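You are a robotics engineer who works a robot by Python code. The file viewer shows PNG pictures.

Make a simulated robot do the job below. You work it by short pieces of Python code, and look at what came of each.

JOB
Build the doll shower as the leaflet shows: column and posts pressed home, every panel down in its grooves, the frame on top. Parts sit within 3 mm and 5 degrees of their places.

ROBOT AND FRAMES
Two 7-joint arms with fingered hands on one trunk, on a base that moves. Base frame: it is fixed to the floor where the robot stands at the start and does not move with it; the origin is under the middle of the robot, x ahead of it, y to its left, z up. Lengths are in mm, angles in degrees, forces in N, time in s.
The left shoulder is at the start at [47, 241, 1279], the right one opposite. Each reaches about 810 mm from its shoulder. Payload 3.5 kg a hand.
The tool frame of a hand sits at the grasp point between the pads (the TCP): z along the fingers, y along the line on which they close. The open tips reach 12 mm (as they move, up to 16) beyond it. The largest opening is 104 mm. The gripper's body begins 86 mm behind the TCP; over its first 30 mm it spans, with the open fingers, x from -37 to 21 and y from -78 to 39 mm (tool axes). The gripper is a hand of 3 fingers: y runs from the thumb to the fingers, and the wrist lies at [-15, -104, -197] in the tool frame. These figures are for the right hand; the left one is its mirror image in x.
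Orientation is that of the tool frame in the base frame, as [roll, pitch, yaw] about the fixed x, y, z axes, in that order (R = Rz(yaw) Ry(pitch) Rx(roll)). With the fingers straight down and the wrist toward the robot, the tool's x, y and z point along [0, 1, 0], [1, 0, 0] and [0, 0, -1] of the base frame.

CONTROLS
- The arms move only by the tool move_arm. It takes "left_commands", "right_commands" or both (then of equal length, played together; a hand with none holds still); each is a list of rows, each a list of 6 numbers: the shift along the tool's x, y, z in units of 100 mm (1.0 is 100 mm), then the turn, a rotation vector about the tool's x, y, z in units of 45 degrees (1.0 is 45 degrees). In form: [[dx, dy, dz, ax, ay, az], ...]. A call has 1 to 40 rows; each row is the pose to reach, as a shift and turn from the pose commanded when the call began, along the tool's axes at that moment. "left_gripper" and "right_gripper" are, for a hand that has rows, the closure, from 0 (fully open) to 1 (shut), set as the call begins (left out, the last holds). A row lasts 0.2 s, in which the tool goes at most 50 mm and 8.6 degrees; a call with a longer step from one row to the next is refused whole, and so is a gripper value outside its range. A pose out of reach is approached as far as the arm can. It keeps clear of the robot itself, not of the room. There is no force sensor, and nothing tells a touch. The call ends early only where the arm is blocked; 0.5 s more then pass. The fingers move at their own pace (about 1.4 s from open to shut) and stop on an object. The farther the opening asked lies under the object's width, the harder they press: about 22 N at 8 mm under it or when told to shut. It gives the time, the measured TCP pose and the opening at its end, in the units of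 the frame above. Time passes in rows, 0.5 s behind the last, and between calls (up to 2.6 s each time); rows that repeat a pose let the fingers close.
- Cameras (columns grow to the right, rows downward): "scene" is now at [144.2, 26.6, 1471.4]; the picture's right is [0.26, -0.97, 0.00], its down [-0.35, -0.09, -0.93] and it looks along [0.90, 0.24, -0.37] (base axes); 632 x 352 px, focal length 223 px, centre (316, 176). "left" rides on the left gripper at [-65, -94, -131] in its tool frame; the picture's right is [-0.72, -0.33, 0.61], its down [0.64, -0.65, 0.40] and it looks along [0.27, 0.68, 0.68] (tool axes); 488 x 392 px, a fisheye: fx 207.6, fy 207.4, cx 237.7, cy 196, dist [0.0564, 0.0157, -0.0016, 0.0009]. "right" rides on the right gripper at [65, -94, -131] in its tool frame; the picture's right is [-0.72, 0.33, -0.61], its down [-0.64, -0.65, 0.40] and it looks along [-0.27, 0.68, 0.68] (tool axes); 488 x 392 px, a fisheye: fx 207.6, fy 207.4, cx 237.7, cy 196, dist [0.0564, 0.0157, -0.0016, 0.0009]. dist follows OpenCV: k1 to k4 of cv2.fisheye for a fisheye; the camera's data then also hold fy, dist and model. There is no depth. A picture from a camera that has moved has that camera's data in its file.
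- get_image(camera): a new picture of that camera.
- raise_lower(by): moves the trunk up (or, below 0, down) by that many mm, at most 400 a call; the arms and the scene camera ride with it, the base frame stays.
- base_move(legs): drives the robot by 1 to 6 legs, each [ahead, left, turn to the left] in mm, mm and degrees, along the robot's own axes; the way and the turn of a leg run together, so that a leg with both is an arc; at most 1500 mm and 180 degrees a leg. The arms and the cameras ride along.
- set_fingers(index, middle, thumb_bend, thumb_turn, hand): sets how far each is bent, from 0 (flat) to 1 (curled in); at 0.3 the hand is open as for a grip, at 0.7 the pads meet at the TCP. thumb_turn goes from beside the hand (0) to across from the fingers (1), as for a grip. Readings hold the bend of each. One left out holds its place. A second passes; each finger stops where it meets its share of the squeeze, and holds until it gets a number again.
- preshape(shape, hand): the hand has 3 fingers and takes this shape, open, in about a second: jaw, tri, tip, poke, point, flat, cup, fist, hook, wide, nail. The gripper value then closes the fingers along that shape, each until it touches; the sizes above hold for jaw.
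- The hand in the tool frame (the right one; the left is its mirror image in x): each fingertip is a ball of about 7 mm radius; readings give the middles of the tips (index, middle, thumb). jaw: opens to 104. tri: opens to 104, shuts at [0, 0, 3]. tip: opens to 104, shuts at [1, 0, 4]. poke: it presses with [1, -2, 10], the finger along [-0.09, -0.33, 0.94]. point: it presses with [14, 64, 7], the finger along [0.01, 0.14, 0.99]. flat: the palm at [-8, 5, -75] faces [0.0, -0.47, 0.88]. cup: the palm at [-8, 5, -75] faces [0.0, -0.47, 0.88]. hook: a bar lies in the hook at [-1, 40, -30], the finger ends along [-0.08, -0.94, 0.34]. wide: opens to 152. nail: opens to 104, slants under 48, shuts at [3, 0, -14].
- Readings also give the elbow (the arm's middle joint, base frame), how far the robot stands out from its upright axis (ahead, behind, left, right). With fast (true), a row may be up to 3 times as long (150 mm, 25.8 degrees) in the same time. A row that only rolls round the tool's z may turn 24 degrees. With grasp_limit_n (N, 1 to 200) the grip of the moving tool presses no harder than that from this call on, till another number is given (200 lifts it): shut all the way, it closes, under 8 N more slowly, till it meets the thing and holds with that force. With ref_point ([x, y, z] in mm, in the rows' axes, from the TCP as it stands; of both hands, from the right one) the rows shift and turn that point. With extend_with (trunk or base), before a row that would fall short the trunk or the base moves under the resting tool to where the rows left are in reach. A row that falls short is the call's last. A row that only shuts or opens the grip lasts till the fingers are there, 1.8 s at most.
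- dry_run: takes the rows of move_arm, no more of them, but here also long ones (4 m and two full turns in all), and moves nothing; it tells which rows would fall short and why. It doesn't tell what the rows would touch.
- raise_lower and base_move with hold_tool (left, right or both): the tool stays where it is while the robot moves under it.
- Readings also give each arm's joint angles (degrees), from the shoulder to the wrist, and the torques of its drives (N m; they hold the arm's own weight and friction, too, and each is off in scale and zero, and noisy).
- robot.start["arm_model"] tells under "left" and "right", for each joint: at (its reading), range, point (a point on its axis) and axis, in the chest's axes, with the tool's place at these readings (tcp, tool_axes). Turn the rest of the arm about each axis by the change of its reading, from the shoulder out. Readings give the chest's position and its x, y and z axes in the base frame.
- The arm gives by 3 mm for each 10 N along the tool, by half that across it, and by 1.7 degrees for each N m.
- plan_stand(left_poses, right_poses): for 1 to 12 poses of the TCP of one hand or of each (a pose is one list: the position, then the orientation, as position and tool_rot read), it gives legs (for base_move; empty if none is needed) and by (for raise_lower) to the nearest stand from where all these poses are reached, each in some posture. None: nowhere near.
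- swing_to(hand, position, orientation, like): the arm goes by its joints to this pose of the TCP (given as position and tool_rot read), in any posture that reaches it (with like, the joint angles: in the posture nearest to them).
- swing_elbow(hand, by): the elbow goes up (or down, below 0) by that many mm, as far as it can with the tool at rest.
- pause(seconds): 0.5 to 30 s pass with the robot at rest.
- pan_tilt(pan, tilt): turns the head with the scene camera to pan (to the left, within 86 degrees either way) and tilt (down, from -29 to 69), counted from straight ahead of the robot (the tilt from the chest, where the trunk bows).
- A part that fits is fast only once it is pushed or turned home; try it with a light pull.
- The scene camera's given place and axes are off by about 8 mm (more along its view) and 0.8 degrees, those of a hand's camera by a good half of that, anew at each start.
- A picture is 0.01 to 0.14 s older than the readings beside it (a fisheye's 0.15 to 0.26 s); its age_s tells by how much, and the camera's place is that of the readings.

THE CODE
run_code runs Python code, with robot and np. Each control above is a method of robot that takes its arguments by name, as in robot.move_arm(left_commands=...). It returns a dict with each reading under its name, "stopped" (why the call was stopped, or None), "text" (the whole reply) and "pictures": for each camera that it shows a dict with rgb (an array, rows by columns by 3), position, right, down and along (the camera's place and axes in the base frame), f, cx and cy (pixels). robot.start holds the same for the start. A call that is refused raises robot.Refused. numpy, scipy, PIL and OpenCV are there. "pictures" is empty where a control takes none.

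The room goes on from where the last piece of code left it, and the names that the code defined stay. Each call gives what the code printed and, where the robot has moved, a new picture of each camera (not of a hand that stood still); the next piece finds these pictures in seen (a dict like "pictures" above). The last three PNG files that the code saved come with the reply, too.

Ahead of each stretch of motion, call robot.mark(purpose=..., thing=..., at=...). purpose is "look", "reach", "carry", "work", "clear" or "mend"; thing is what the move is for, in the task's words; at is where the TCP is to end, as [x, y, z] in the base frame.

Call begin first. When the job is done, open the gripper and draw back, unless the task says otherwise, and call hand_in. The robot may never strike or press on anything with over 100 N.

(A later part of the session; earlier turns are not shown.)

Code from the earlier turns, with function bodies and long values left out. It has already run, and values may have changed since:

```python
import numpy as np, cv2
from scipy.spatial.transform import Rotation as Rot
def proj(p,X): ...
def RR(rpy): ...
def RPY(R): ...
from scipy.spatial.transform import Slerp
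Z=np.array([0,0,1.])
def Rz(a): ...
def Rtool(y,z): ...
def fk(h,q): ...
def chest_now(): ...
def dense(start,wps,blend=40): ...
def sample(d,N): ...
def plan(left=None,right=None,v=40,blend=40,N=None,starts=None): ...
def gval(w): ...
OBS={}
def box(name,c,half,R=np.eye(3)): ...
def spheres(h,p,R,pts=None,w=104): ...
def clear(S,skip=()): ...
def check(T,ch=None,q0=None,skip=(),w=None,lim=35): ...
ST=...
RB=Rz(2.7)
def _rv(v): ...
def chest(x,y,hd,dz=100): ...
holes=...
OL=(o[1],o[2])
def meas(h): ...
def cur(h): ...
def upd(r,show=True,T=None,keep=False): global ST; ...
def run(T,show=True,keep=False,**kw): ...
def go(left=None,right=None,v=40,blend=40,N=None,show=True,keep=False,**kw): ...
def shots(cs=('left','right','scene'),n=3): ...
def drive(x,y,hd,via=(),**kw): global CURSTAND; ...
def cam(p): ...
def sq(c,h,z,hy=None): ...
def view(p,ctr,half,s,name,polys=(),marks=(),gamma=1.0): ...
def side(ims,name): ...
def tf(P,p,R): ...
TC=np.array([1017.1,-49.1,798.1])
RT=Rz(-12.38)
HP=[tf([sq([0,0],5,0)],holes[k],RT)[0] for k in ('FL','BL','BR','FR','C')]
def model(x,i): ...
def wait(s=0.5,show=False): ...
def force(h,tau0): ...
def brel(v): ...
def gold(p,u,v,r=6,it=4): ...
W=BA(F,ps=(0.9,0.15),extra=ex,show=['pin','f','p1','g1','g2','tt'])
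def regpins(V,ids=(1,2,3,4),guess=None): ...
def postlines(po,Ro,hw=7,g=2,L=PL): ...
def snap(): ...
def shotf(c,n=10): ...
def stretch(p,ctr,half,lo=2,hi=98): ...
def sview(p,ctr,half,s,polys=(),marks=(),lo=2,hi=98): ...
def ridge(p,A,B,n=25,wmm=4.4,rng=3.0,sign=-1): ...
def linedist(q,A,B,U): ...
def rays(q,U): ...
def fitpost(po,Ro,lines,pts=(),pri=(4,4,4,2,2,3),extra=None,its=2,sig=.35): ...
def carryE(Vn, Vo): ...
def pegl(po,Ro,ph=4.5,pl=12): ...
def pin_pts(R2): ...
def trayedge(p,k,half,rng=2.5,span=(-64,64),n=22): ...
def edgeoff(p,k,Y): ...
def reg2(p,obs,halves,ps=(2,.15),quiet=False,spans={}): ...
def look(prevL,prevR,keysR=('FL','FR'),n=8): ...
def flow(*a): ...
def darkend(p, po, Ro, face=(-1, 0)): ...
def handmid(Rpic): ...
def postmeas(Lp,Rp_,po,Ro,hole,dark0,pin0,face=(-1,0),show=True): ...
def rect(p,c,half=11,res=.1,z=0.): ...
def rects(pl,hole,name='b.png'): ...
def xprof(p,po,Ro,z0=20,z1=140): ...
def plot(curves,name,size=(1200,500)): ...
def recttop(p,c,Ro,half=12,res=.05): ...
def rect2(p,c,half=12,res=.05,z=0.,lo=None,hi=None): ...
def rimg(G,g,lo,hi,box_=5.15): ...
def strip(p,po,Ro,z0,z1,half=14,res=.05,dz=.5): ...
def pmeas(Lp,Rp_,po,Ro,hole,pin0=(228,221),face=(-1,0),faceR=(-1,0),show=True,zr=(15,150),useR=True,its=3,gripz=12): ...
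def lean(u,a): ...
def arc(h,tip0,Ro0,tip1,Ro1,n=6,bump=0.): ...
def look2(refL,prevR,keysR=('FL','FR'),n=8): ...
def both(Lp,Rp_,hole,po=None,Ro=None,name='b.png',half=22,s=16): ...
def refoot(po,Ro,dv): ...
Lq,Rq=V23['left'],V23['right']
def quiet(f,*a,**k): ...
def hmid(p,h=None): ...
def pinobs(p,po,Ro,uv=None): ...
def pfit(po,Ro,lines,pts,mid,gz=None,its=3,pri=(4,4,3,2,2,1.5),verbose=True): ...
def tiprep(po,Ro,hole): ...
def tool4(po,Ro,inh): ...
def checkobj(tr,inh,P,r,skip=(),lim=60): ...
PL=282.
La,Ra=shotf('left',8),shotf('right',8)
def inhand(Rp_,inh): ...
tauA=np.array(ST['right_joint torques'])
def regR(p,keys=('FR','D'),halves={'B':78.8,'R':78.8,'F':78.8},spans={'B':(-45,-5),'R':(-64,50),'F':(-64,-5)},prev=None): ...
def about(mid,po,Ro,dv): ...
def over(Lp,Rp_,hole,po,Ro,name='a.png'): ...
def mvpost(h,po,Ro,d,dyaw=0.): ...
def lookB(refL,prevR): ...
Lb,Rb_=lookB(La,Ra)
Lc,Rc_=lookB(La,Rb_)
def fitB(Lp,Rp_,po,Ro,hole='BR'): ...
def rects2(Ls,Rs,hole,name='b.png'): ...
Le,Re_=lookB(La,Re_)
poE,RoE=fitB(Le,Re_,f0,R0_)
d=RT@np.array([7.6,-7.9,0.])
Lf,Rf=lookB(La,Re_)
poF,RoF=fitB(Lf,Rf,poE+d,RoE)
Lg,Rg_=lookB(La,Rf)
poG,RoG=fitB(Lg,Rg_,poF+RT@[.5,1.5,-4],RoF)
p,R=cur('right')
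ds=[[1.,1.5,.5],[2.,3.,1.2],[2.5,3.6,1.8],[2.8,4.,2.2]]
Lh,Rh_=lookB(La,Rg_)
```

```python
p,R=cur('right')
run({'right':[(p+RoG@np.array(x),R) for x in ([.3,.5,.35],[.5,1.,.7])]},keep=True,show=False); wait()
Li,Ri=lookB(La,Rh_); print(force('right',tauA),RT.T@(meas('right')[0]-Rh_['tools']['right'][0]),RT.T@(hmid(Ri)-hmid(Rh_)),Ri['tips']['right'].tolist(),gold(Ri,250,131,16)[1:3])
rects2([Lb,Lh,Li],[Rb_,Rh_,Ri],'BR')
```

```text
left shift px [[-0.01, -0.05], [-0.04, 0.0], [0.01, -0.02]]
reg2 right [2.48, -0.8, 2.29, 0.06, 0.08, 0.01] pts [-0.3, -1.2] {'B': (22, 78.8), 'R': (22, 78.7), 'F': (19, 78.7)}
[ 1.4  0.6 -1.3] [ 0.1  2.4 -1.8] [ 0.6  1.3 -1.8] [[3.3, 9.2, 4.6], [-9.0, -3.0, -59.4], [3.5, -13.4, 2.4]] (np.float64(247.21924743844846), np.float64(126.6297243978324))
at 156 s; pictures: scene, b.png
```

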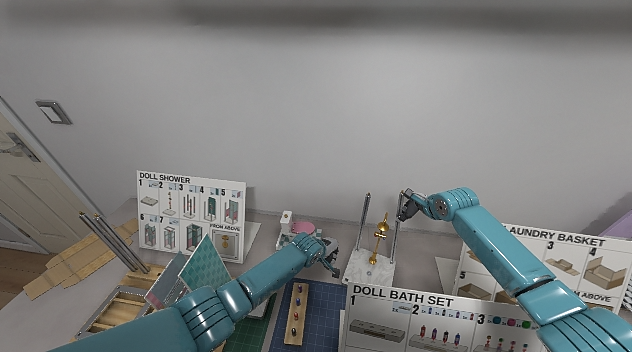

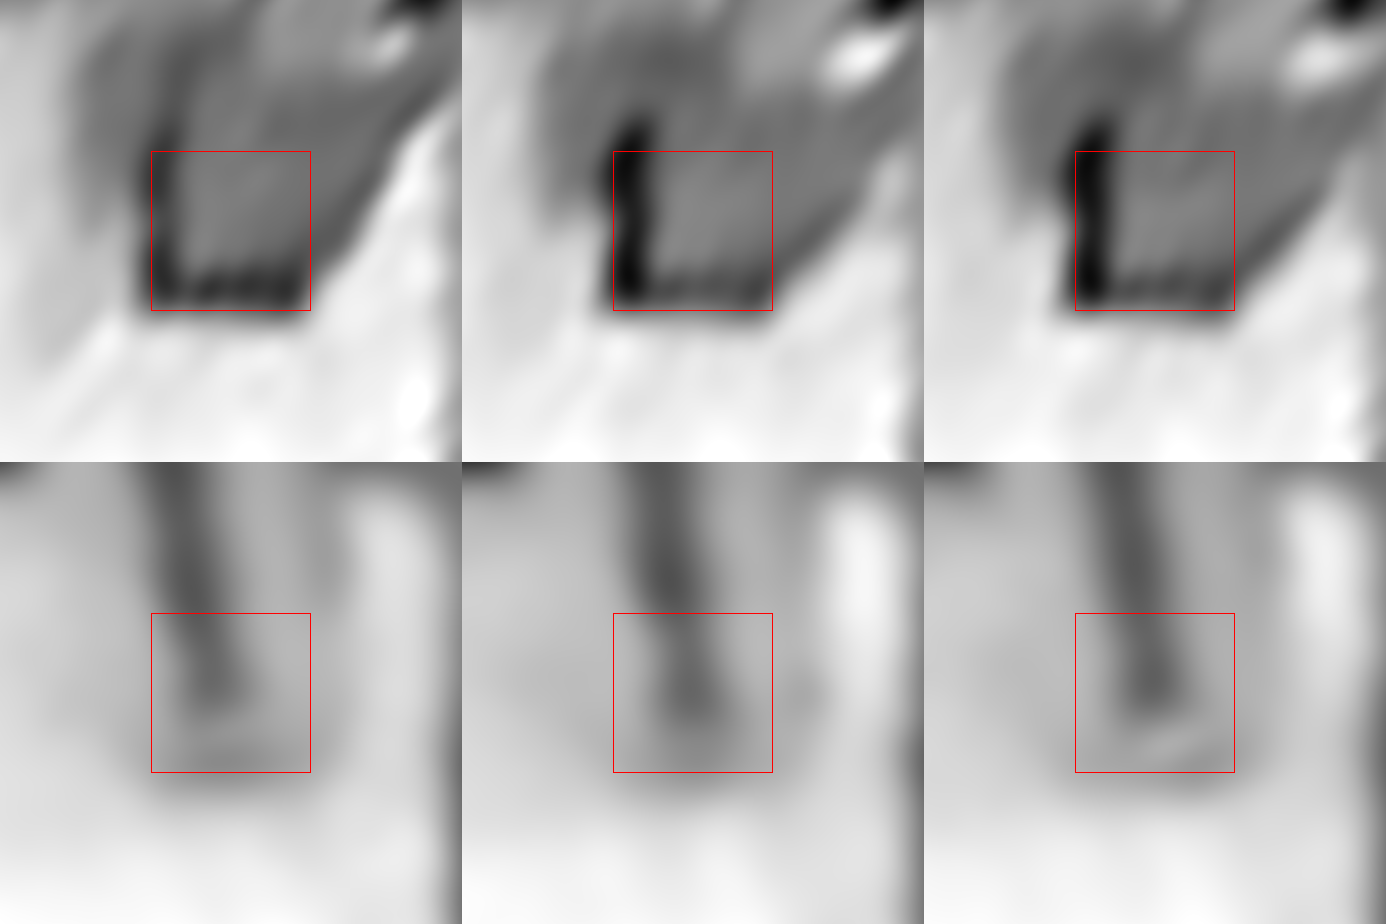

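```python
p,R=cur('right')
run({'right':[(p+RoG@np.array(x),R) for x in ([.1,.2,.3],[.2,.4,.65])]},keep=True,show=False); wait()
Lj,Rj=lookB(La,Ri); print(force('right',tauA),RT.T@(meas('right')[0]-Ri['tools']['right'][0]),RT.T@(hmid(Rj)-hmid(Ri)),Rj['tips']['right'].tolist(),gold(Rj,250,131,16)[1:3])
rects2([Lb,Li,Lj],[Rb_,Ri,Rj],'BR')
```

```text
left shift px [[-0.02, 0.0], [-0.01, 0.01], [0.04, -0.05]]
reg2 right [2.18, -0.06, 2.78, 0.04, 0.06, -0.01] pts [-0.1, -1.2] {'B': (22, 78.8), 'R': (22, 78.7), 'F': (20, 78.7)}
[ 0.2 -0.4  0. ] [-0.6 -1.4  1.2] [-1.3 -2.1  0.2] [[3.3, 9.2, 4.6], [-9.0, -3.0, -59.4], [2.0, -13.9, 1.9]] (np.float64(248.9987745093472), np.float64(128.43723714035602))
at 157 s; pictures: scene, b.png
```

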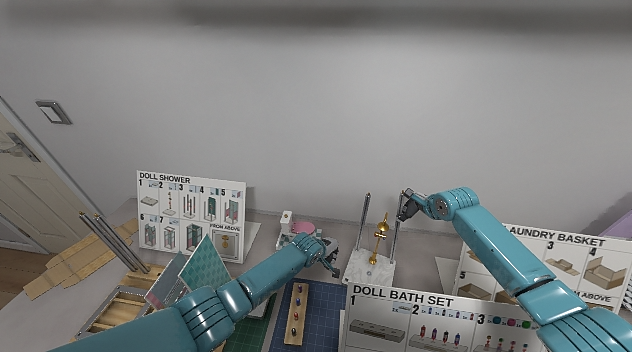

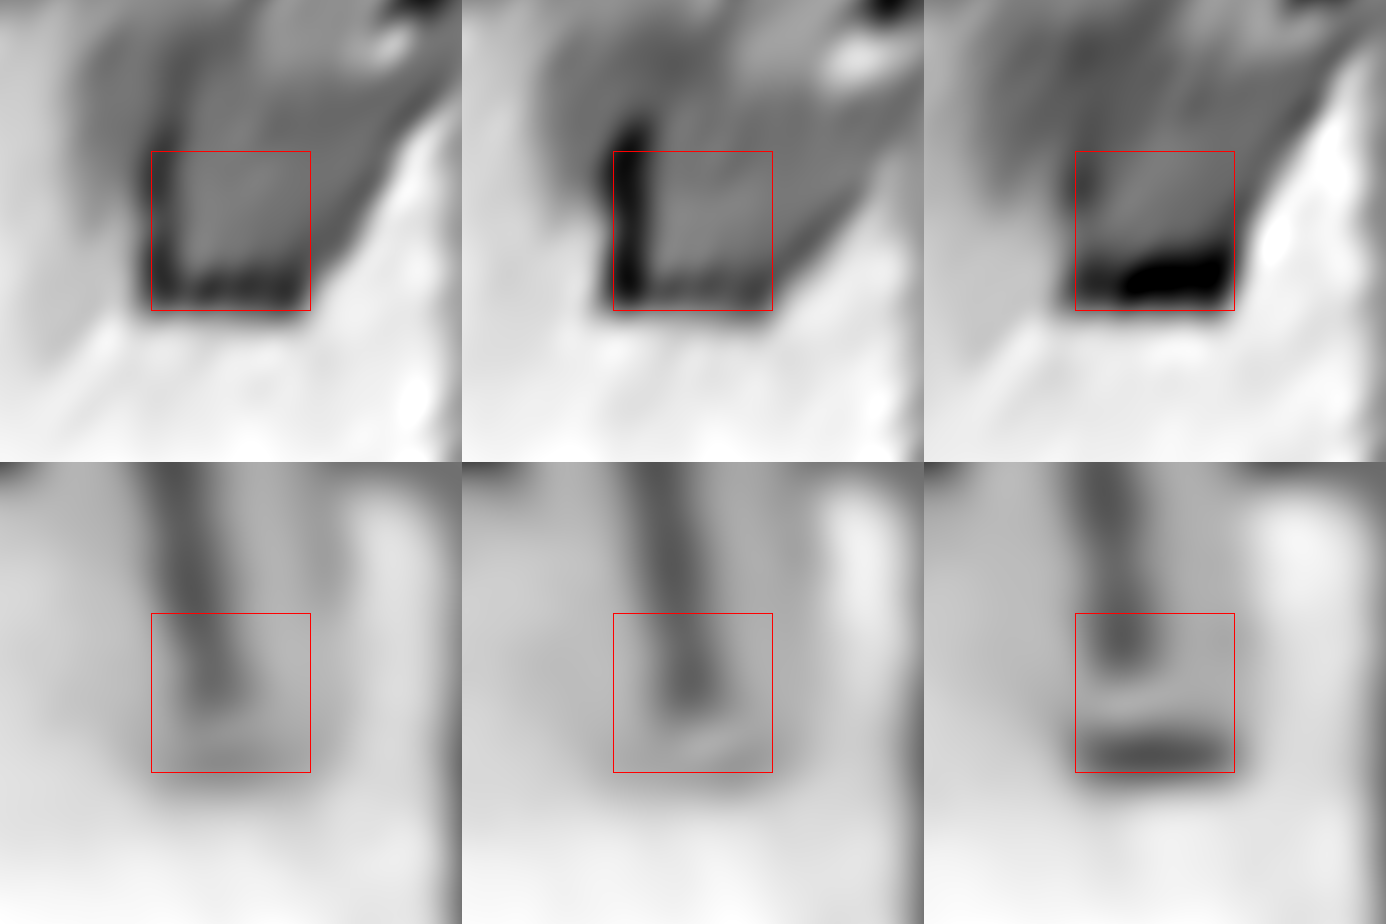

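```python
def leanof(hm,pv):
    ez=(hm-pv)/np.linalg.norm(hm-pv); return ez,_rv(np.cross(Z,ez)/np.linalg.norm(np.cross(Z,ez))*np.arccos(ez[2]))@RT
p,R=cur('right'); hm=hmid(Rj); tipn=holes['BR']+RT@[.6,.6,.3]; ez,Rn=leanof(hm,tipn); print(RPY(RT.T@Rn),np.linalg.norm(hm-tipn))
Rh=Slerp([0,1],Rot.from_matrix([Rn,RT]))(0.4).as_matrix(); D=Rh@Rn.T
W0=(p-3.0*ez,R); W1=(tipn+D@(p-6*ez-tipn),D@R)
robot.mark(purpose='work',thing='post',at=W1[0].tolist())
run({'right':[(p-1.5*ez,R),W0]+sample(dense(W0,[W1]),4)},keep=True,show=False); wait()
Lk,Rk=lookB(La,Rj); print(force('right',tauA),np.linalg.norm(hmid(Rk)-tipn),Rk['tips']['right'].tolist(),gold(Rk,250,131,16)[1:3])
fa,a=sview(Lj,holes['BR']+[0,0,8],(16,17),19,[[],HP],lo=2); fa,b=sview(Lk,holes['BR']+[0,0,8],(16,17),19,[[],HP],lo=2); fb,c=sview(Rk,holes['BR']+[0,0,10],(16,17),19,[[],HP]); side([a,b,c],'b.png')
```

```text
[-7.   8.6 -0.5] 202.7879865039801
left shift px [[0.06, -0.09], [0.02, -0.04], [0.09, -0.12]]
reg2 right [1.57, -0.52, 2.37, 0.04, 0.07, 0.01] pts [-0.3, -1.9] {'B': (22, 78.8), 'R': (22, 78.8), 'F': (17, 78.8)}
[-0.2 -0.4 -0.7] 198.01033033405696 [[3.3, 9.2, 4.6], [-9.0, -3.0, -59.4], [2.0, -13.9, 1.9]] (np.float64(248.29534290071484), np.float64(128.2919137458944))
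at 159 s; pictures: scene, right, b.png
```

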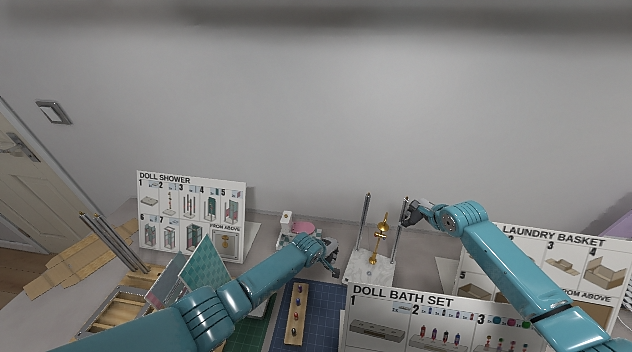

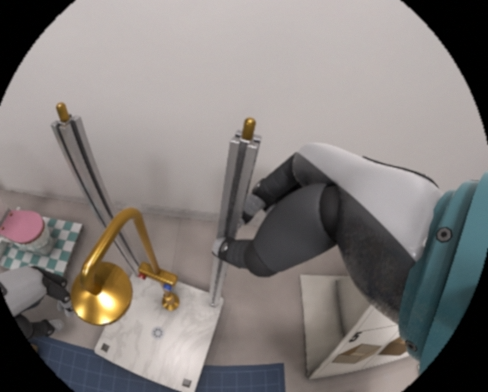

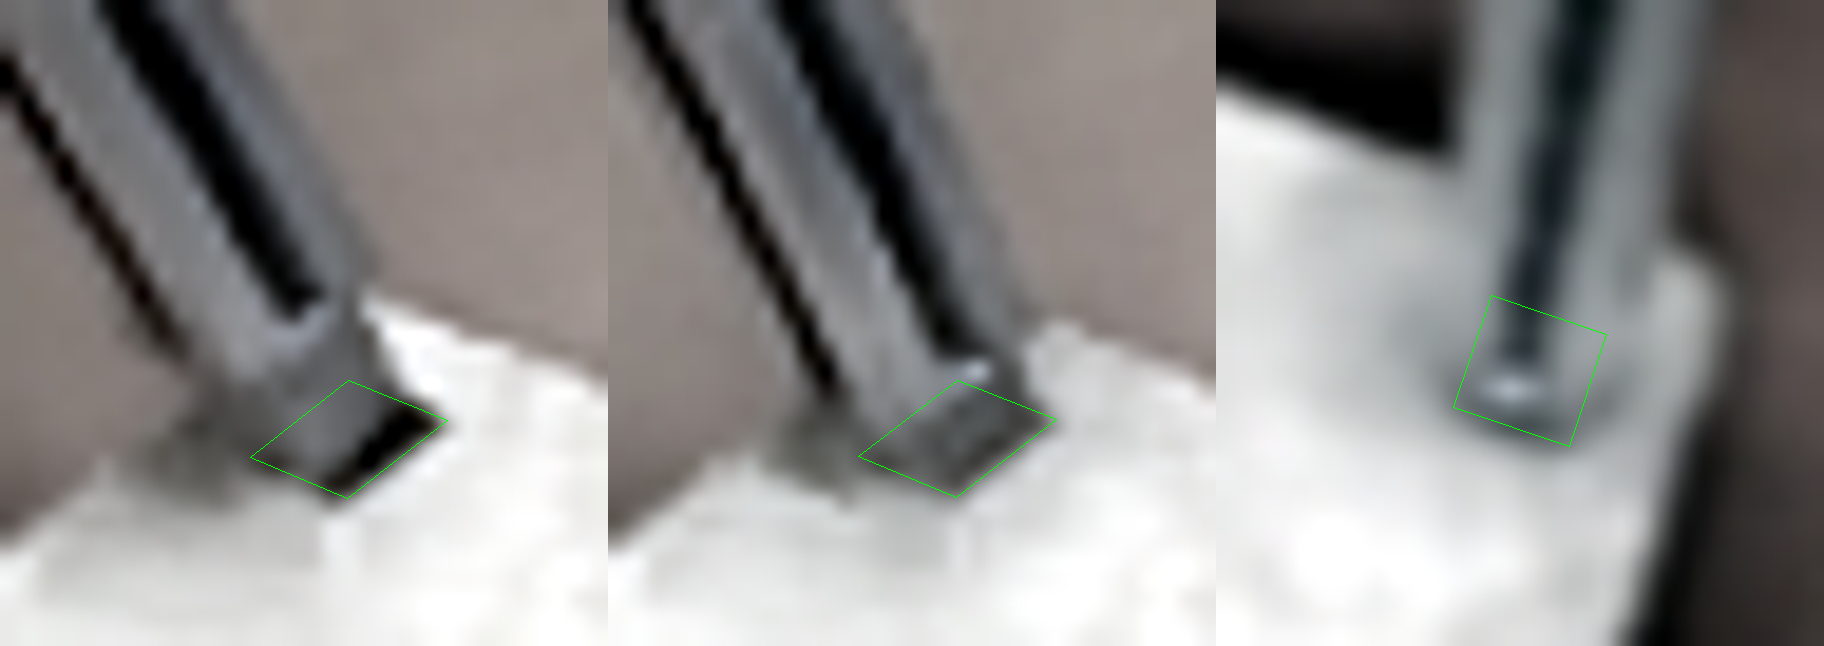

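```python
p,R=cur('right'); off=p-meas('right')[0]; print('cmd-meas',off); piv=holes['BR']+[0,0,-2.]; ez,Rn=leanof(hmid(Rk),piv)
W_=arc('right',piv,Rn,piv+[0,0,-5],RT,n=4); pe,Re=W_[-1]
tr=sample(dense(cur('right'),W_,0),5)+[(pe-[0,0,k],Re) for k in (4,9,14,17)]
check({'right':tr},w={'right':10},lim=50)
robot.mark(purpose='work',thing='post',at=(pe-[0,0,2]).tolist())
run({'right':tr},keep=True,show=False); wait()
Ll,Rl2=lookB(La,Rk); print(force('right',tauA),cur('right')[0]-meas('right')[0],RT.T@(hmid(Rl2)-holes['BR']),Rl2['tips']['right'].tolist(),gold(Rl2,250,131,16)[1:3])
fa,a=sview(Ll,holes['BR']+[0,0,8],(16,17),19,lo=2); fa,b=sview(Ll,holes['BR']+[0,0,8],(16,17),19,[postlines(holes['BR'],RT)],lo=2); fb,c=sview(Rl2,holes['BR']+[0,0,10],(16,17),19,[postlines(holes['BR'],RT)]); side([a,b,c],'b.png')
```

```text
cmd-meas [ 0.8 -0.6 -0.8]
right rows 9 ikerr 0.0 limit margin (44, 2) q [34.0, 25.0, -38.0, 75.0, 29.0, -41.0, 58.0] elbow [ 667.  -310.3 1153.6] {'leafBath': (34, 'forearm', 8), 'column': (31, 'thumb', 0)}
left shift px [[-0.86, -0.85], [-1.14, -0.53], [-0.66, -0.39]]
reg2 right [1.95, -0.89, 0.96, 0.04, 0.04, -0.03] pts [] {'B': (22, 78.8), 'R': (21, 78.8), 'F': (9, 78.8)}
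[ -7.1  -3.9 -14.8] [ -2.1  -1.7 -12.6] [  2.2   2.2 189.7] [[3.3, 9.2, 4.6], [-9.0, -3.0, -59.4], [3.2, -13.7, 2.6]] (np.float64(243.4665344506469), np.float64(119.99199633899855))
at 162 s; pictures: scene, right, b.png
```

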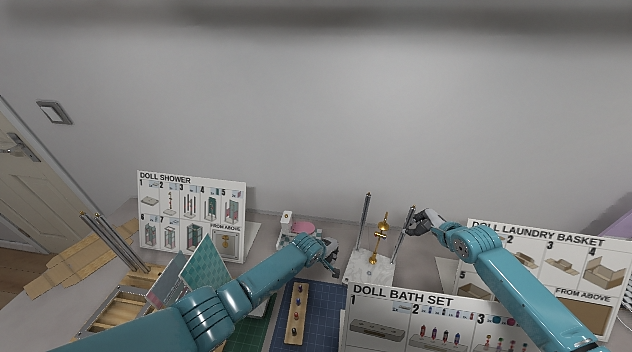

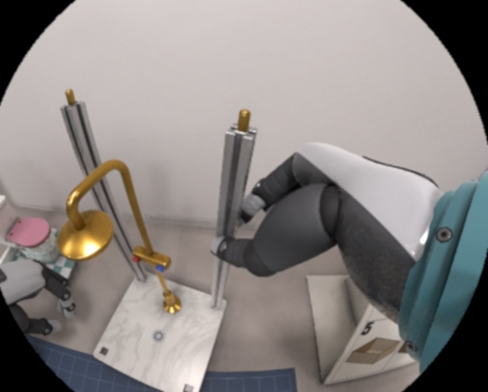

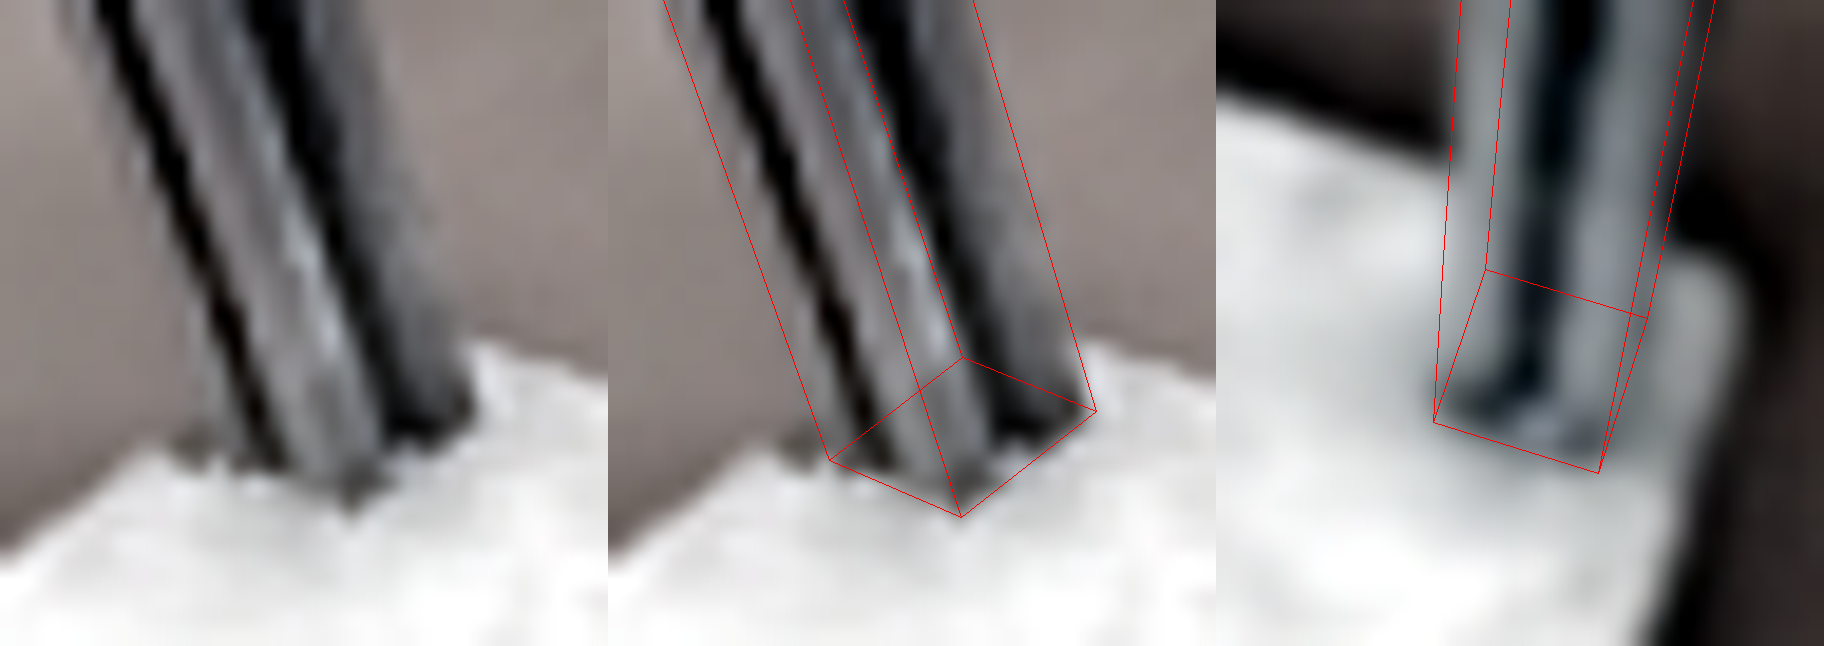

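```python
p,R=cur('right')
robot.mark(purpose='work',thing='post',at=(p+[0,0,16]).tolist())
run({'right':[(p+[k/16*1.,k/16*1.,k],R) for k in (5,11,15,16.5)]},keep=True,show=False); wait()
Lm,Rm2=lookB(La,Rl2); print(force('right',tauA),cur('right')[0]-meas('right')[0],RT.T@(hmid(Rm2)-holes['BR']),Rm2['tips']['right'].tolist(),gold(Rm2,246,125,16)[1:3])
def same(ps,c,half,s,name='b.png'):
    side([sview(p,c,half,s,lo=2)[1] for p in ps],name)
c=proj(cam(La),holes['BR']+[0,0,5]); same([Lk,Ll,Lm],c,(16,17),19)
for nm,X in (('BRcorner',holes['BR']+RT@[-25,-8,0]),('post',holes['BR']+[0,0,2]),('BL',holes['BL']),('FL',holes['FL']),('FR',holes['FR']),('far',np.array([1060,-230,785.])),('mat',np.array([930,40,781.]))):
    print(nm,np.round(flow(Ll,Lm,tuple(proj(cam(Ll),X)),7),2),np.round(flow(Lk,Lm,tuple(proj(cam(Lk),X)),7),2))
```

```text
left shift px [[0.28, -0.27], [0.15, -0.11], [0.28, -0.22]]
reg2 right [3.68, -1.42, 0.93, 0.05, 0.07, -0.01] pts [] {'B': (22, 78.8), 'R': (22, 78.8), 'F': (13, 78.8)}
[-8.6 -6.   4.1] [ 0.6 -0.2  0.7] [  1.4  -0.9 193.4] [[3.3, 9.2, 4.6], [-9.0, -3.0, -59.4], [2.1, -13.6, 2.0]] (np.float64(245.9610753703907), np.float64(126.89043105543544))
BRcorner [ 1.  -0.2  1. ] [0.4 0.1 1. ]
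post [ 0.7 -0.3  1. ] [ 1.6 -0.5  0.9]
BL [0.5 0.  0.9] [ 0.2 -0.   1. ]
FL [1.2 0.6 1. ] [ 0.2 -0.2  1. ]
FR [1.2 0.5 1. ] [ 0.1 -0.   1. ]
far [ 0.5 -0.7  0.9] [0.3 0.2 1. ]
mat [1.  0.6 1. ] [ 0.2 -0.1  1. ]
at 164 s; pictures: scene, b.png
```

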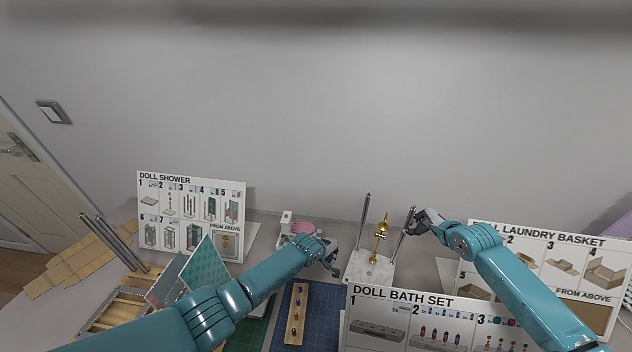

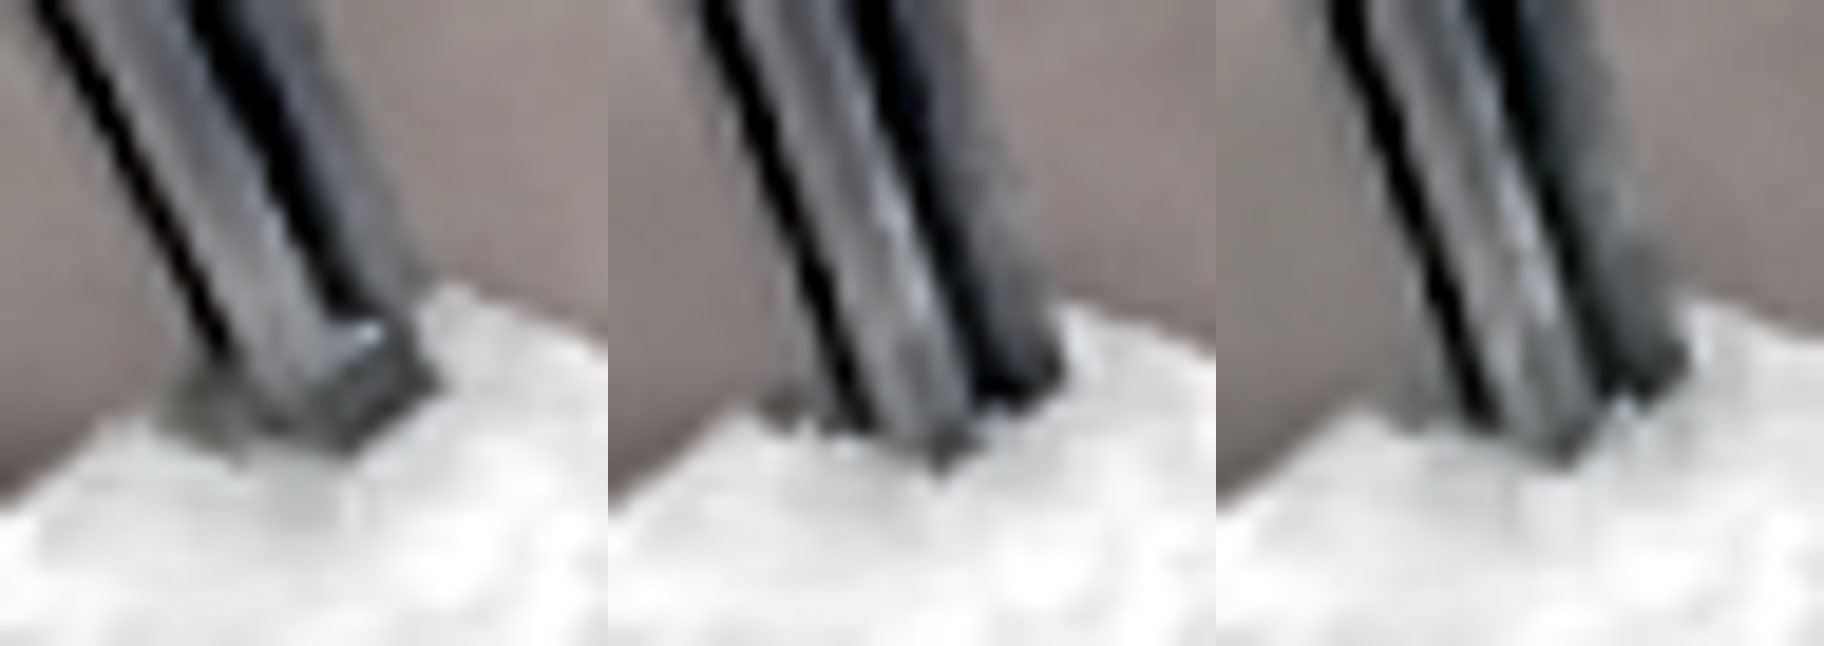

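```python
p,R=cur('right')
run({'right':[(p+[0,0,k],R) for k in (1.2,2.3)]},keep=True,show=False); wait()
Ln,Rn2=shotf('left',8),shotf('right',6); print(force('right',tauA),cur('right')[0]-meas('right')[0],gold(Rn2,246,125,16)[1:3])
same([Ll,Lm,Ln],c,(16,17),19)
for nm,X in (('BRcorner',holes['BR']+RT@[-25,-8,0]),('post',holes['BR']+[0,0,2]),('BL',holes['BL']),('FL',holes['FL']),('FR',holes['FR']),('mat',np.array([930,40,781.]))):
    print(nm,np.round(flow(Lm,Ln,tuple(proj(cam(Lm),X)),7),2))
```

```text
[-7.5 -5.8  8.6] [-0.  0.  2.] (np.float64(246.5644253929887), np.float64(129.03362121662477))
BRcorner [ 0.5 -0.   1. ]
post [ 0.3 -0.2  1. ]
BL [-0.  -0.5  1. ]
FL [-0.5 -0.2  1. ]
FR [0.1 0.1 1. ]
mat [-0.1  0.2  1. ]
at 165 s; pictures: scene, b.png
```

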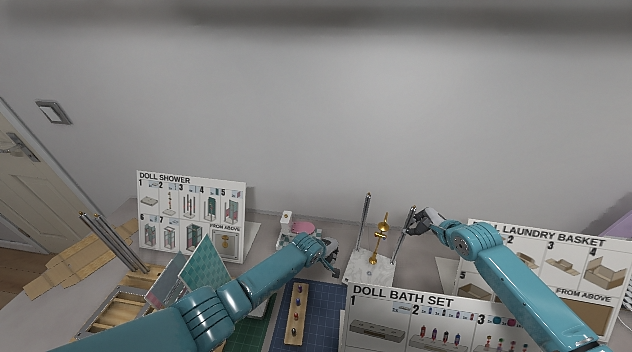

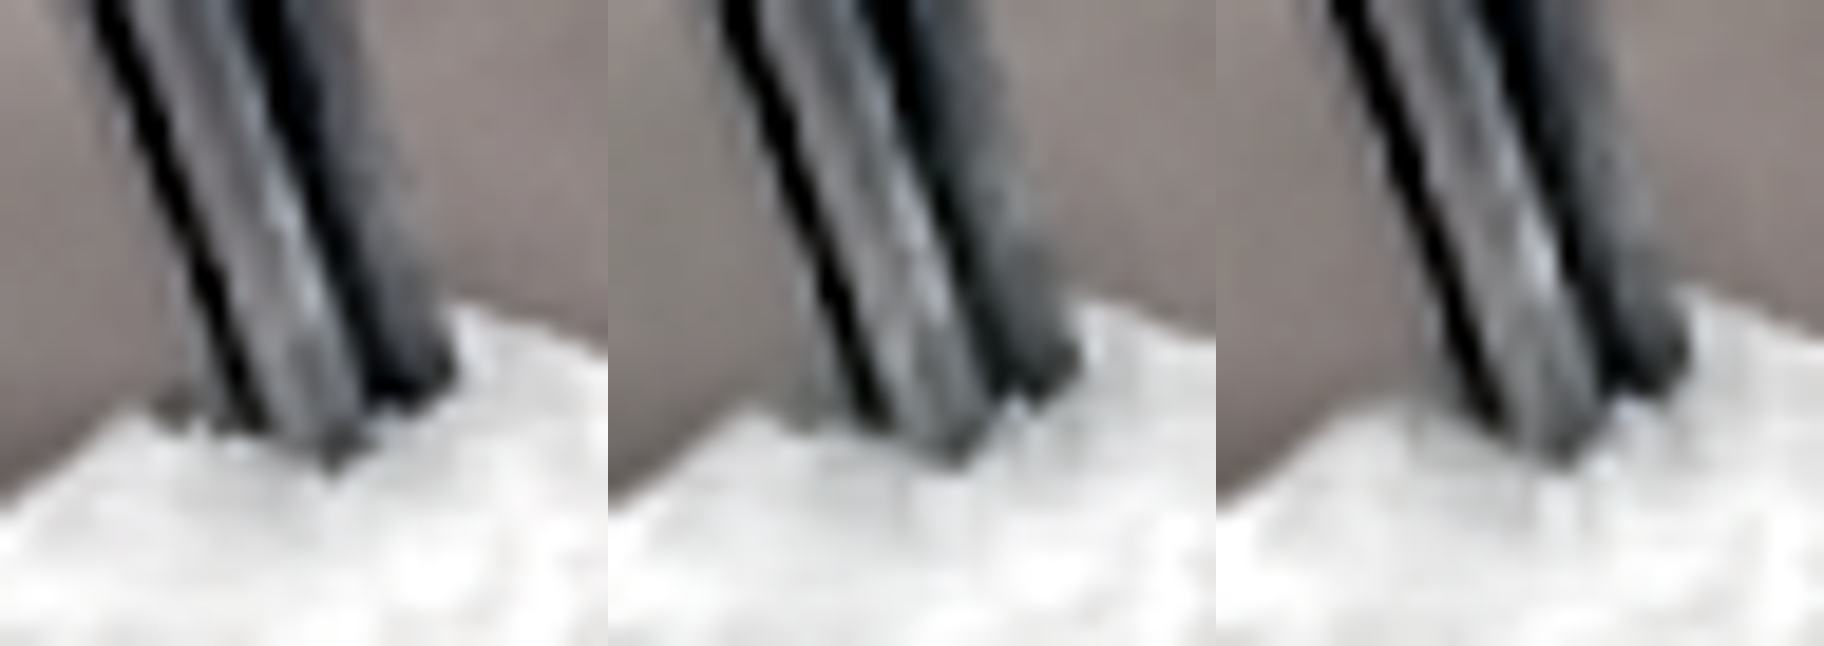

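```python
box('pBR',holes['BR']+[0,0,147],[7,7,147],RT); box('pBL',holes['BL']+[0,0,147],[7,7,147],RT)
def RpostL(Rb,th): return Rtool(Rb[:,0],-Rb[:,1]*np.cos(np.radians(th))-Z*np.sin(np.radians(th)))
THL=4; LEV=125
def chs(x,y,hd=0,dz=100):
    c,R=chest(x,y,hd,dz); return c-Rz(hd)@[14,0,0],R
def wrel(b,v): return np.array([b[0],b[1],0])+Rz(b[2])@np.array(v,float)
RL0=RpostL(RB,THL); print(RPY(RL0))
bnow=ST['robot x, y, heading']; bK=(420,660,0)
LTV=[440,130,1230]; RTV=[450,-290,1150]; RRT=RR([178.7,-5.5,105]); RRT=Rtool([np.cos(np.radians(15)),np.sin(np.radians(15)),0],[0,0.09,-1]); print(RPY(RRT))
p,R=cur('right')
Wr=[(p-[0,0,3.5]-50*R[:,2],R),(p+RT@[-30,-80,110],Slerp([0,1],Rot.from_matrix([R,RRT]))(.4).as_matrix()),(brel(RTV),RRT)]
Wl=[(np.array([972,175,990.]),OL[1]),(np.array([940,200,1130.]),Slerp([0,1],Rot.from_matrix([OL[1],RL0]))(.35).as_matrix()),(brel(LTV),RL0)]
T=plan(Wl,Wr,v=44); e=check(T,w={'right':44,'left':44},lim=45,skip=('pBR',))
pgL=np.array([W['pin1'][0],W['pin1'][1],810+LEV])
Tk=plan(left=[(pgL+RB@[0,55,30],RL0),(pgL,RL0)],starts={'left':(wrel(bK,LTV),RL0)}); e2=check(Tk,chs(*bK),e,w={'left':44},skip=('post1',),lim=60)
Tu=plan(left=[(pgL+[0,0,30],RL0),(pgL+[30,10,150],RL0),(pgL+[50,20,310],RL0)],starts={'left':(pgL,RL0)}); e3=check(Tu,chs(*bK),e2,w={'left':14},skip=('post1',),lim=60)
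RLT=RpostL(RT,THL)
for bT in ((466,40,0),(466,-10,0),(466,-60,0)):
    st_=wrel(bT,pgL+[50,20,310]-[bK[0],bK[1],0]); print('base',bT,'start',st_)
    for k in ('FR','FL'):
        g=holes[k]+[0,0,LEV]
        Tt=plan(left=[(TC+RT@[-66,max(70,0),LEV+120],RLT),(TC+RT@[-66,(20 if k=='FR' else 64),LEV+35],RLT),(g+[0,0,20],RLT),(g,RLT)],starts={'left':(st_,RL0)}); check(Tt,chs(*bT),e3,w={'left':14},lim=45)
```

```text
[180.   86.   92.7]
[178.7  -5.  105. ]
left rows 18 ikerr 0.0 limit margin (24, 4) q [6.0, 13.0, 8.0, 120.0, 77.0, -61.0, 42.0] elbow [ 552.3  356.5 1089.9] {}
right rows 18 ikerr 0.0 limit margin (24, 4) q [38.0, 66.0, -33.0, 120.0, 62.0, -67.0, 29.0] elbow [ 597.9 -468.6 1283.9] {'column': (37, 'thumb', 0)}
arm-arm 199
left rows 11 ikerr 0.0 limit margin (23, 2) q [10.0, 0.0, 8.0, 55.0, 102.0, -60.0, -32.0] elbow [ 508.8  905.1 1085.6] {'post2': (32, 'finger', 10)}
left rows 11 ikerr 0.0 limit margin (24, 2) q [18.0, 16.0, -2.0, 109.0, 74.0, -54.0, 45.0] elbow [ 548.   981.  1109.4] {'post2': (26, 'finger', 0)}
base (466, 40, 0) start [ 951.7  141.4 1245. ]
left rows 14 ikerr 33.5 limit margin (2, 4) q [34.0, -13.0, -22.0, 19.0, 122.0, -45.0, -49.0] elbow [ 663.5  203.7 1147.9] {'leafBath': (24, 'cam', 11), 'bottles': (38, 'wrist', 13), 'column': (2, 'finger', 12)}
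left rows 12 ikerr 31.8 limit margin (5, 4) q [41.0, -3.0, -9.0, 7.0, 114.0, -61.0, -49.0] elbow [ 698.1  258.2 1166.1] {'bottles': (38, 'wrist', 11)}
base (466, -10, 0) start [ 951.7   91.4 1245. ]
left rows 13 ikerr 25.0 limit margin (1, 4) q [36.0, -8.0, -21.0, 16.0, 123.0, -52.0, -49.0] elbow [ 673.1  176.7 1149. ] {'leafBath': (24, 'cam', 11), 'bottles': (38, 'wrist', 12), 'column': (2, 'finger', 11)}
left rows 11 ikerr 30.9 limit margin (5, 4) q [41.0, 1.0, -3.0, 7.0, 108.0, -66.0, -48.0] elbow [ 698.9  234.4 1165.8] {'bottles': (38, 'wrist', 10)}
base (466, -60, 0) start [ 951.7   41.4 1245. ]
left rows 13 ikerr 20.1 limit margin (1, 4) q [39.0, -5.0, -9.0, 7.0, 115.0, -61.0, -52.0] elbow [ 690.5  147.4 1160.3] {'leafBath': (24, 'cam', 10), 'bottles': (38, 'wrist', 12), 'column': (2, 'finger', 11)}
left rows 11 ikerr 32.7 limit margin (2, 4) q [35.0, 6.0, -4.0, 20.0, 107.0, -67.0, -40.0] elbow [ 674.6  211.7 1146.2] {'bottles': (38, 'wrist', 10)}
at 165 s; pictures: none, as the robot has not moved
```

```python
def colboxes():
    OBS.pop('column',None); OBS.pop('cabin',None)
    box('coltube',TC+RT@[42.4,0,132],[7,7,132],RT); box('colhead',TC+RT@[8,0,245],[40,17,22],RT); box('mixer',TC+RT@[36,0,135],[16,26,14],RT)
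    for k in DONE: box('p'+k,holes[k]+[0,0,147],[7,7,147],RT)
DONE=['BL','BR']; colboxes()
f,a=view(Lq,TC+[0,0,150],(50,80),6,None,[[tf([sq([8,0],40,245+z,17)],TC,RT)[0] for z in (-22,22)]+[tf([sq([36,0],16,135+z,26)],TC,RT)[0] for z in (-14,14)]])
c_,hf,R_=OBS['leafBath']; LB=[c_+R_@(hf*[0,a,b]) for a,b in ((1,1),(1,-1),(-1,-1),(-1,1),(1,1))]; print(np.round(LB))
f,b=view(Lq,(430,170),(58,110),4,None,[[LB]]); side([a,b],'a.png')
RTV=[450,-290,1235]
Wr[-1]=(brel(RTV),RRT); T=plan(Wl,Wr,v=44); e=check(T,w={'right':44,'left':44},lim=45,skip=('pBR',))
Tk=plan(left=[(pgL+RB@[0,55,30],RL0),(pgL,RL0)],starts={'left':(wrel(bK,LTV)-[0,0,80],RL0)}); e2=check(Tk,chs(*bK,20),e,w={'left':44},skip=('post1',),lim=60)
Tu=plan(left=[(pgL+[0,0,30],RL0),(pgL+[30,10,150],RL0),(pgL+[50,20,300],RL0)],starts={'left':(pgL,RL0)}); e3=check(Tu,chs(*bK,20),e2,w={'left':14},skip=('post1',),lim=60)
for bT in ((466,40,0),(466,0,0)):
    st_=wrel(bT,pgL+[50,20,300]-[bK[0],bK[1],0]); print('base',bT,'start',st_); D=lean([1,1],6.5)
    for k in ('FR','FL'):
        g=holes[k]+D@[0,0,LEV]
        Tt=plan(left=[(TC+RT@[-68,75,LEV+120],RLT),(TC+RT@[-68,(20 if k=='FR' else 64),LEV+35],RLT),(g+[0,0,20],D@RLT),(holes[k]+[0,0,LEV-15],RLT)],starts={'left':(st_,RL0)}); check(Tt,chs(*bT,20),e3,w={'left':14},lim=60)
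```

```text
[[ 844.   37. 1046.]
 [ 697.   28.  781.]
 [ 723. -391.  781.]
 [ 870. -382. 1046.]
 [ 844.   37. 1046.]]
left rows 18 ikerr 0.0 limit margin (24, 4) q [6.0, 13.0, 8.0, 120.0, 77.0, -61.0, 42.0] elbow [ 552.3  356.5 1089.9] {}
right rows 18 ikerr 0.0 limit margin (24, 4) q [51.0, 64.0, -30.0, 120.0, 71.0, -81.0, 29.0] elbow [ 623.2 -464.6 1303.8] {}
arm-arm 199
left rows 9 ikerr 0.0 limit margin (24, 2) q [2.0, 1.0, 5.0, 84.0, 93.0, -55.0, -9.0] elbow [470.6 910.3 997.5] {'post2': (32, 'finger', 8)}
left rows 11 ikerr 0.0 limit margin (25, 2) q [27.0, 13.0, 2.0, 117.0, 67.0, -64.0, 58.0] elbow [ 590.4  970.1 1040.3] {'post2': (26, 'finger', 0)}
base (466, 40, 0) start [ 951.7  141.4 1235. ]
left rows 14 ikerr 0.0 limit margin (13, 2) q [34.0, -10.0, -25.0, 31.0, 119.0, -46.0, -38.0] elbow [ 668.5  215.6 1059.1] {'leafBath': (35, 'cam', 13), 'bottles': (24, 'wrist', 13), 'teal': (30, 'forearm', 1), 'coltube': (49, 'finger', 11), 'colhead': (33, 'finger', 7), 'mixer': (33, 'finger', 11)}
left rows 12 ikerr 0.0 limit margin (22, 2) q [35.0, -1.0, -7.0, 32.0, 104.0, -62.0, -31.0] elbow [ 676.5  269.1 1056.4] {'bottles': (23, 'wrist', 11), 'shelf': (45, 'wrist', 11), 'teal': (30, 'forearm', 1), 'colhead': (49, 'finger', 7)}
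base (466, 0, 0) start [ 951.7  101.4 1235. ]
left rows 13 ikerr 0.0 limit margin (16, 2) q [30.0, -6.0, -20.0, 40.0, 111.0, -49.0, -31.0] elbow [ 651.8  199.2 1043. ] {'leafBath': (35, 'cam', 12), 'bottles': (24, 'wrist', 12), 'teal': (58, 'forearm', 1), 'coltube': (49, 'finger', 10), 'colhead': (31, 'finger', 7), 'mixer': (32, 'finger', 10)}
left rows 12 ikerr 0.0 limit margin (24, 2) q [34.0, 1.0, -1.0, 33.0, 99.0, -67.0, -29.0] elbow [ 674.3  244.9 1054.6] {'bottles': (23, 'wrist', 11), 'shelf': (45, 'wrist', 11), 'teal': (58, 'forearm', 2), 'colhead': (49, 'finger', 6)}
at 165 s; pictures: a.png
```

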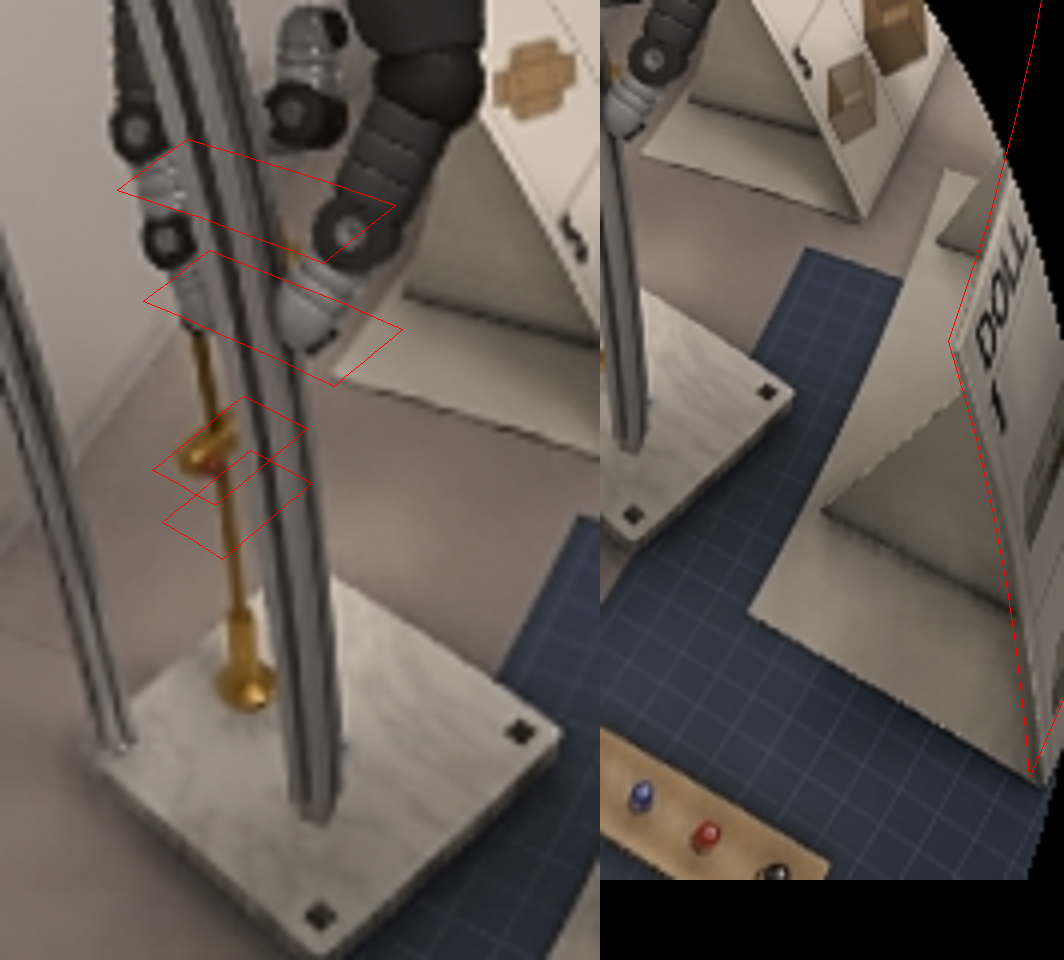

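```python
def colboxes():
    OBS.pop('column',None); OBS.pop('cabin',None)
    box('coltube',TC+RT@[42.4,0,132],[7,7,132],RT); box('colhead',TC+RT@[8,0,245],[40,17,22],RT); box('mixer',TC+RT@[36,0,152],[16,26,20],RT)
    for k in DONE: box('p'+k,holes[k]+[0,0,147],[7,7,147],RT)
colboxes()
def drivecheck(path,extra=(),skip=(),lim=60,w=None):
    b0=ST['robot x, y, heading']; c,Rc=chest_now(); S0=list(extra)
    for h in ('left','right'):
        t,R_,pts,axs=fk(h,ST[h+'_joint angles']); S0+=[(a,r,h[0]+nm) for a,r,nm in spheres(h,*meas(h),pts@Rc.T+c,ST[h+'_gripper_width'])]
    P=np.array([b0]+[list(x) for x in path],float); worst={}
    for i in range(len(P)-1):
        for t in np.linspace(0,1,40):
            b=P[i]*(1-t)+P[i+1]*t; D=Rz(b[2]-b0[2])
            for n,(d,nm) in clear([(D@(a-[b0[0],b0[1],0])+[b[0],b[1],0],r,nm) for a,r,nm in S0],skip).items():
                if n not in worst or d<worst[n][0]: worst[n]=(round(float(d)),nm,np.round(b[:2]).tolist())
    print('drive',{n:v for n,v in worst.items() if v[0]<lim})
p,R=cur('right')
T={'right':[(p-[0,0,3.5],R)]*3+T['right'],'left':T['left']+[T['left'][-1]]*3}
T['right']=[(p-[0,0,3.5],R)]*3+sample(dense((p-[0,0,3.5],R),Wr),len(T['left'])-3)
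robot.mark(purpose='clear',thing='post',at=Wr[-1][0].tolist())
run(T,right_gripper=gval(46),left_gripper=gval(46))
drivecheck([(440,470,0),bK])
```

```text
right meas-cmd [-1.5  0.5  1.8] [0.02, 0.04, -0.1]
    left meas-cmd [ 0.5 -0.3  1.5] [0.0, -0.13, -0.0]
t 169.5 base [467.0, 42.2, -0.1] chest [481.0, 41.9, 1380.1] trunk [-474.0, 280.0]
  left [909.4, 170.0, 1231.5] [178.2, 86.0, 90.9] w 44.9 q [6.1, 14.1, 7.6, 120.0, 77.3, -59.9, 41.9] el [551.9, 361.9, 1092.3]
  right [915.5, -249.2, 1236.8] [178.7, -5.0, 104.9] w 44.8 q [51.0, 64.2, -29.9, 119.5, 71.0, -81.2, 29.4] el [619.2, -464.6, 1305.3]
drive {}
at 170 s; pictures: scene, right, left
```

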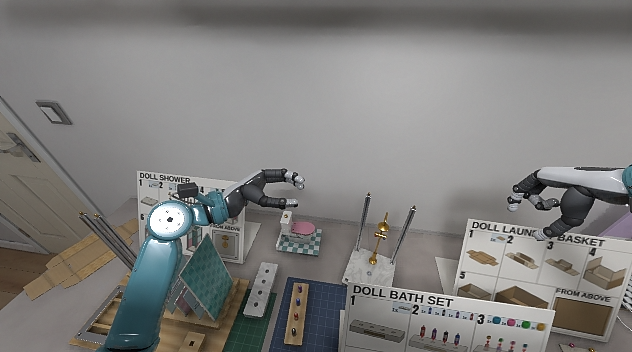

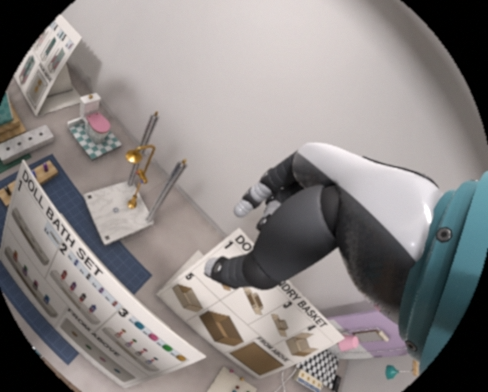

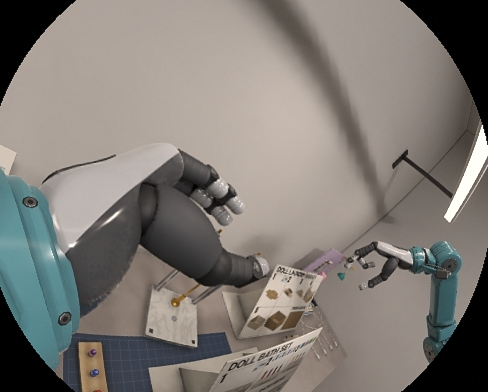

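```python
robot.mark(purpose='reach',thing='post',at=pgL.tolist())
drive(*bK,via=[(440,470,0)])
upd(robot.raise_lower(by=-80)); wait()
V24=shots(n=6)
ims=[]
for c in ('left','right','scene'):
    f,im=view(V24[c],W['pin1']-[0,20,40],60,5,None,[postlines(W['pin1']-[0,0,PL+5.5],RB)],marks=[W['pin%d'%i] for i in (1,2)]); ims.append(im)
side(ims,'a.png')
```

```text
t 173.6 base [427.8, 660.1, -0.3] chest [434.1, 658.8, 1380.4] trunk [-475.0, 279.0]
  left [864.3, 787.8, 1231.3] [177.5, 86.1, 90.4] w 44.9 q [6.1, 14.1, 7.6, 120.0, 77.3, -59.9, 41.9] el [505.7, 976.6, 1090.0]
  right [872.6, 367.4, 1237.6] [178.7, -5.3, 105.0] w 44.8 q [51.0, 64.2, -29.9, 119.3, 71.0, -81.2, 29.3] el [582.1, 152.1, 1302.7]
t 175.2 base [427.7, 660.5, -0.3] chest [446.4, 658.7, 1301.2] trunk [-395.0, 359.0]
  left [863.3, 787.3, 1152.2] [177.5, 86.0, 90.4] w 44.9 q [5.0, 28.5, -0.4, 122.8, 82.3, -44.9, 46.2] el [500.8, 1043.2, 1032.1]
  right [871.8, 367.0, 1157.3] [178.6, -5.3, 105.0] w 44.8 q [48.7, 64.3, -24.6, 122.2, 70.9, -83.2, 29.9] el [583.7, 149.4, 1219.1]
at 176 s; pictures: scene, right, left, a.png
```

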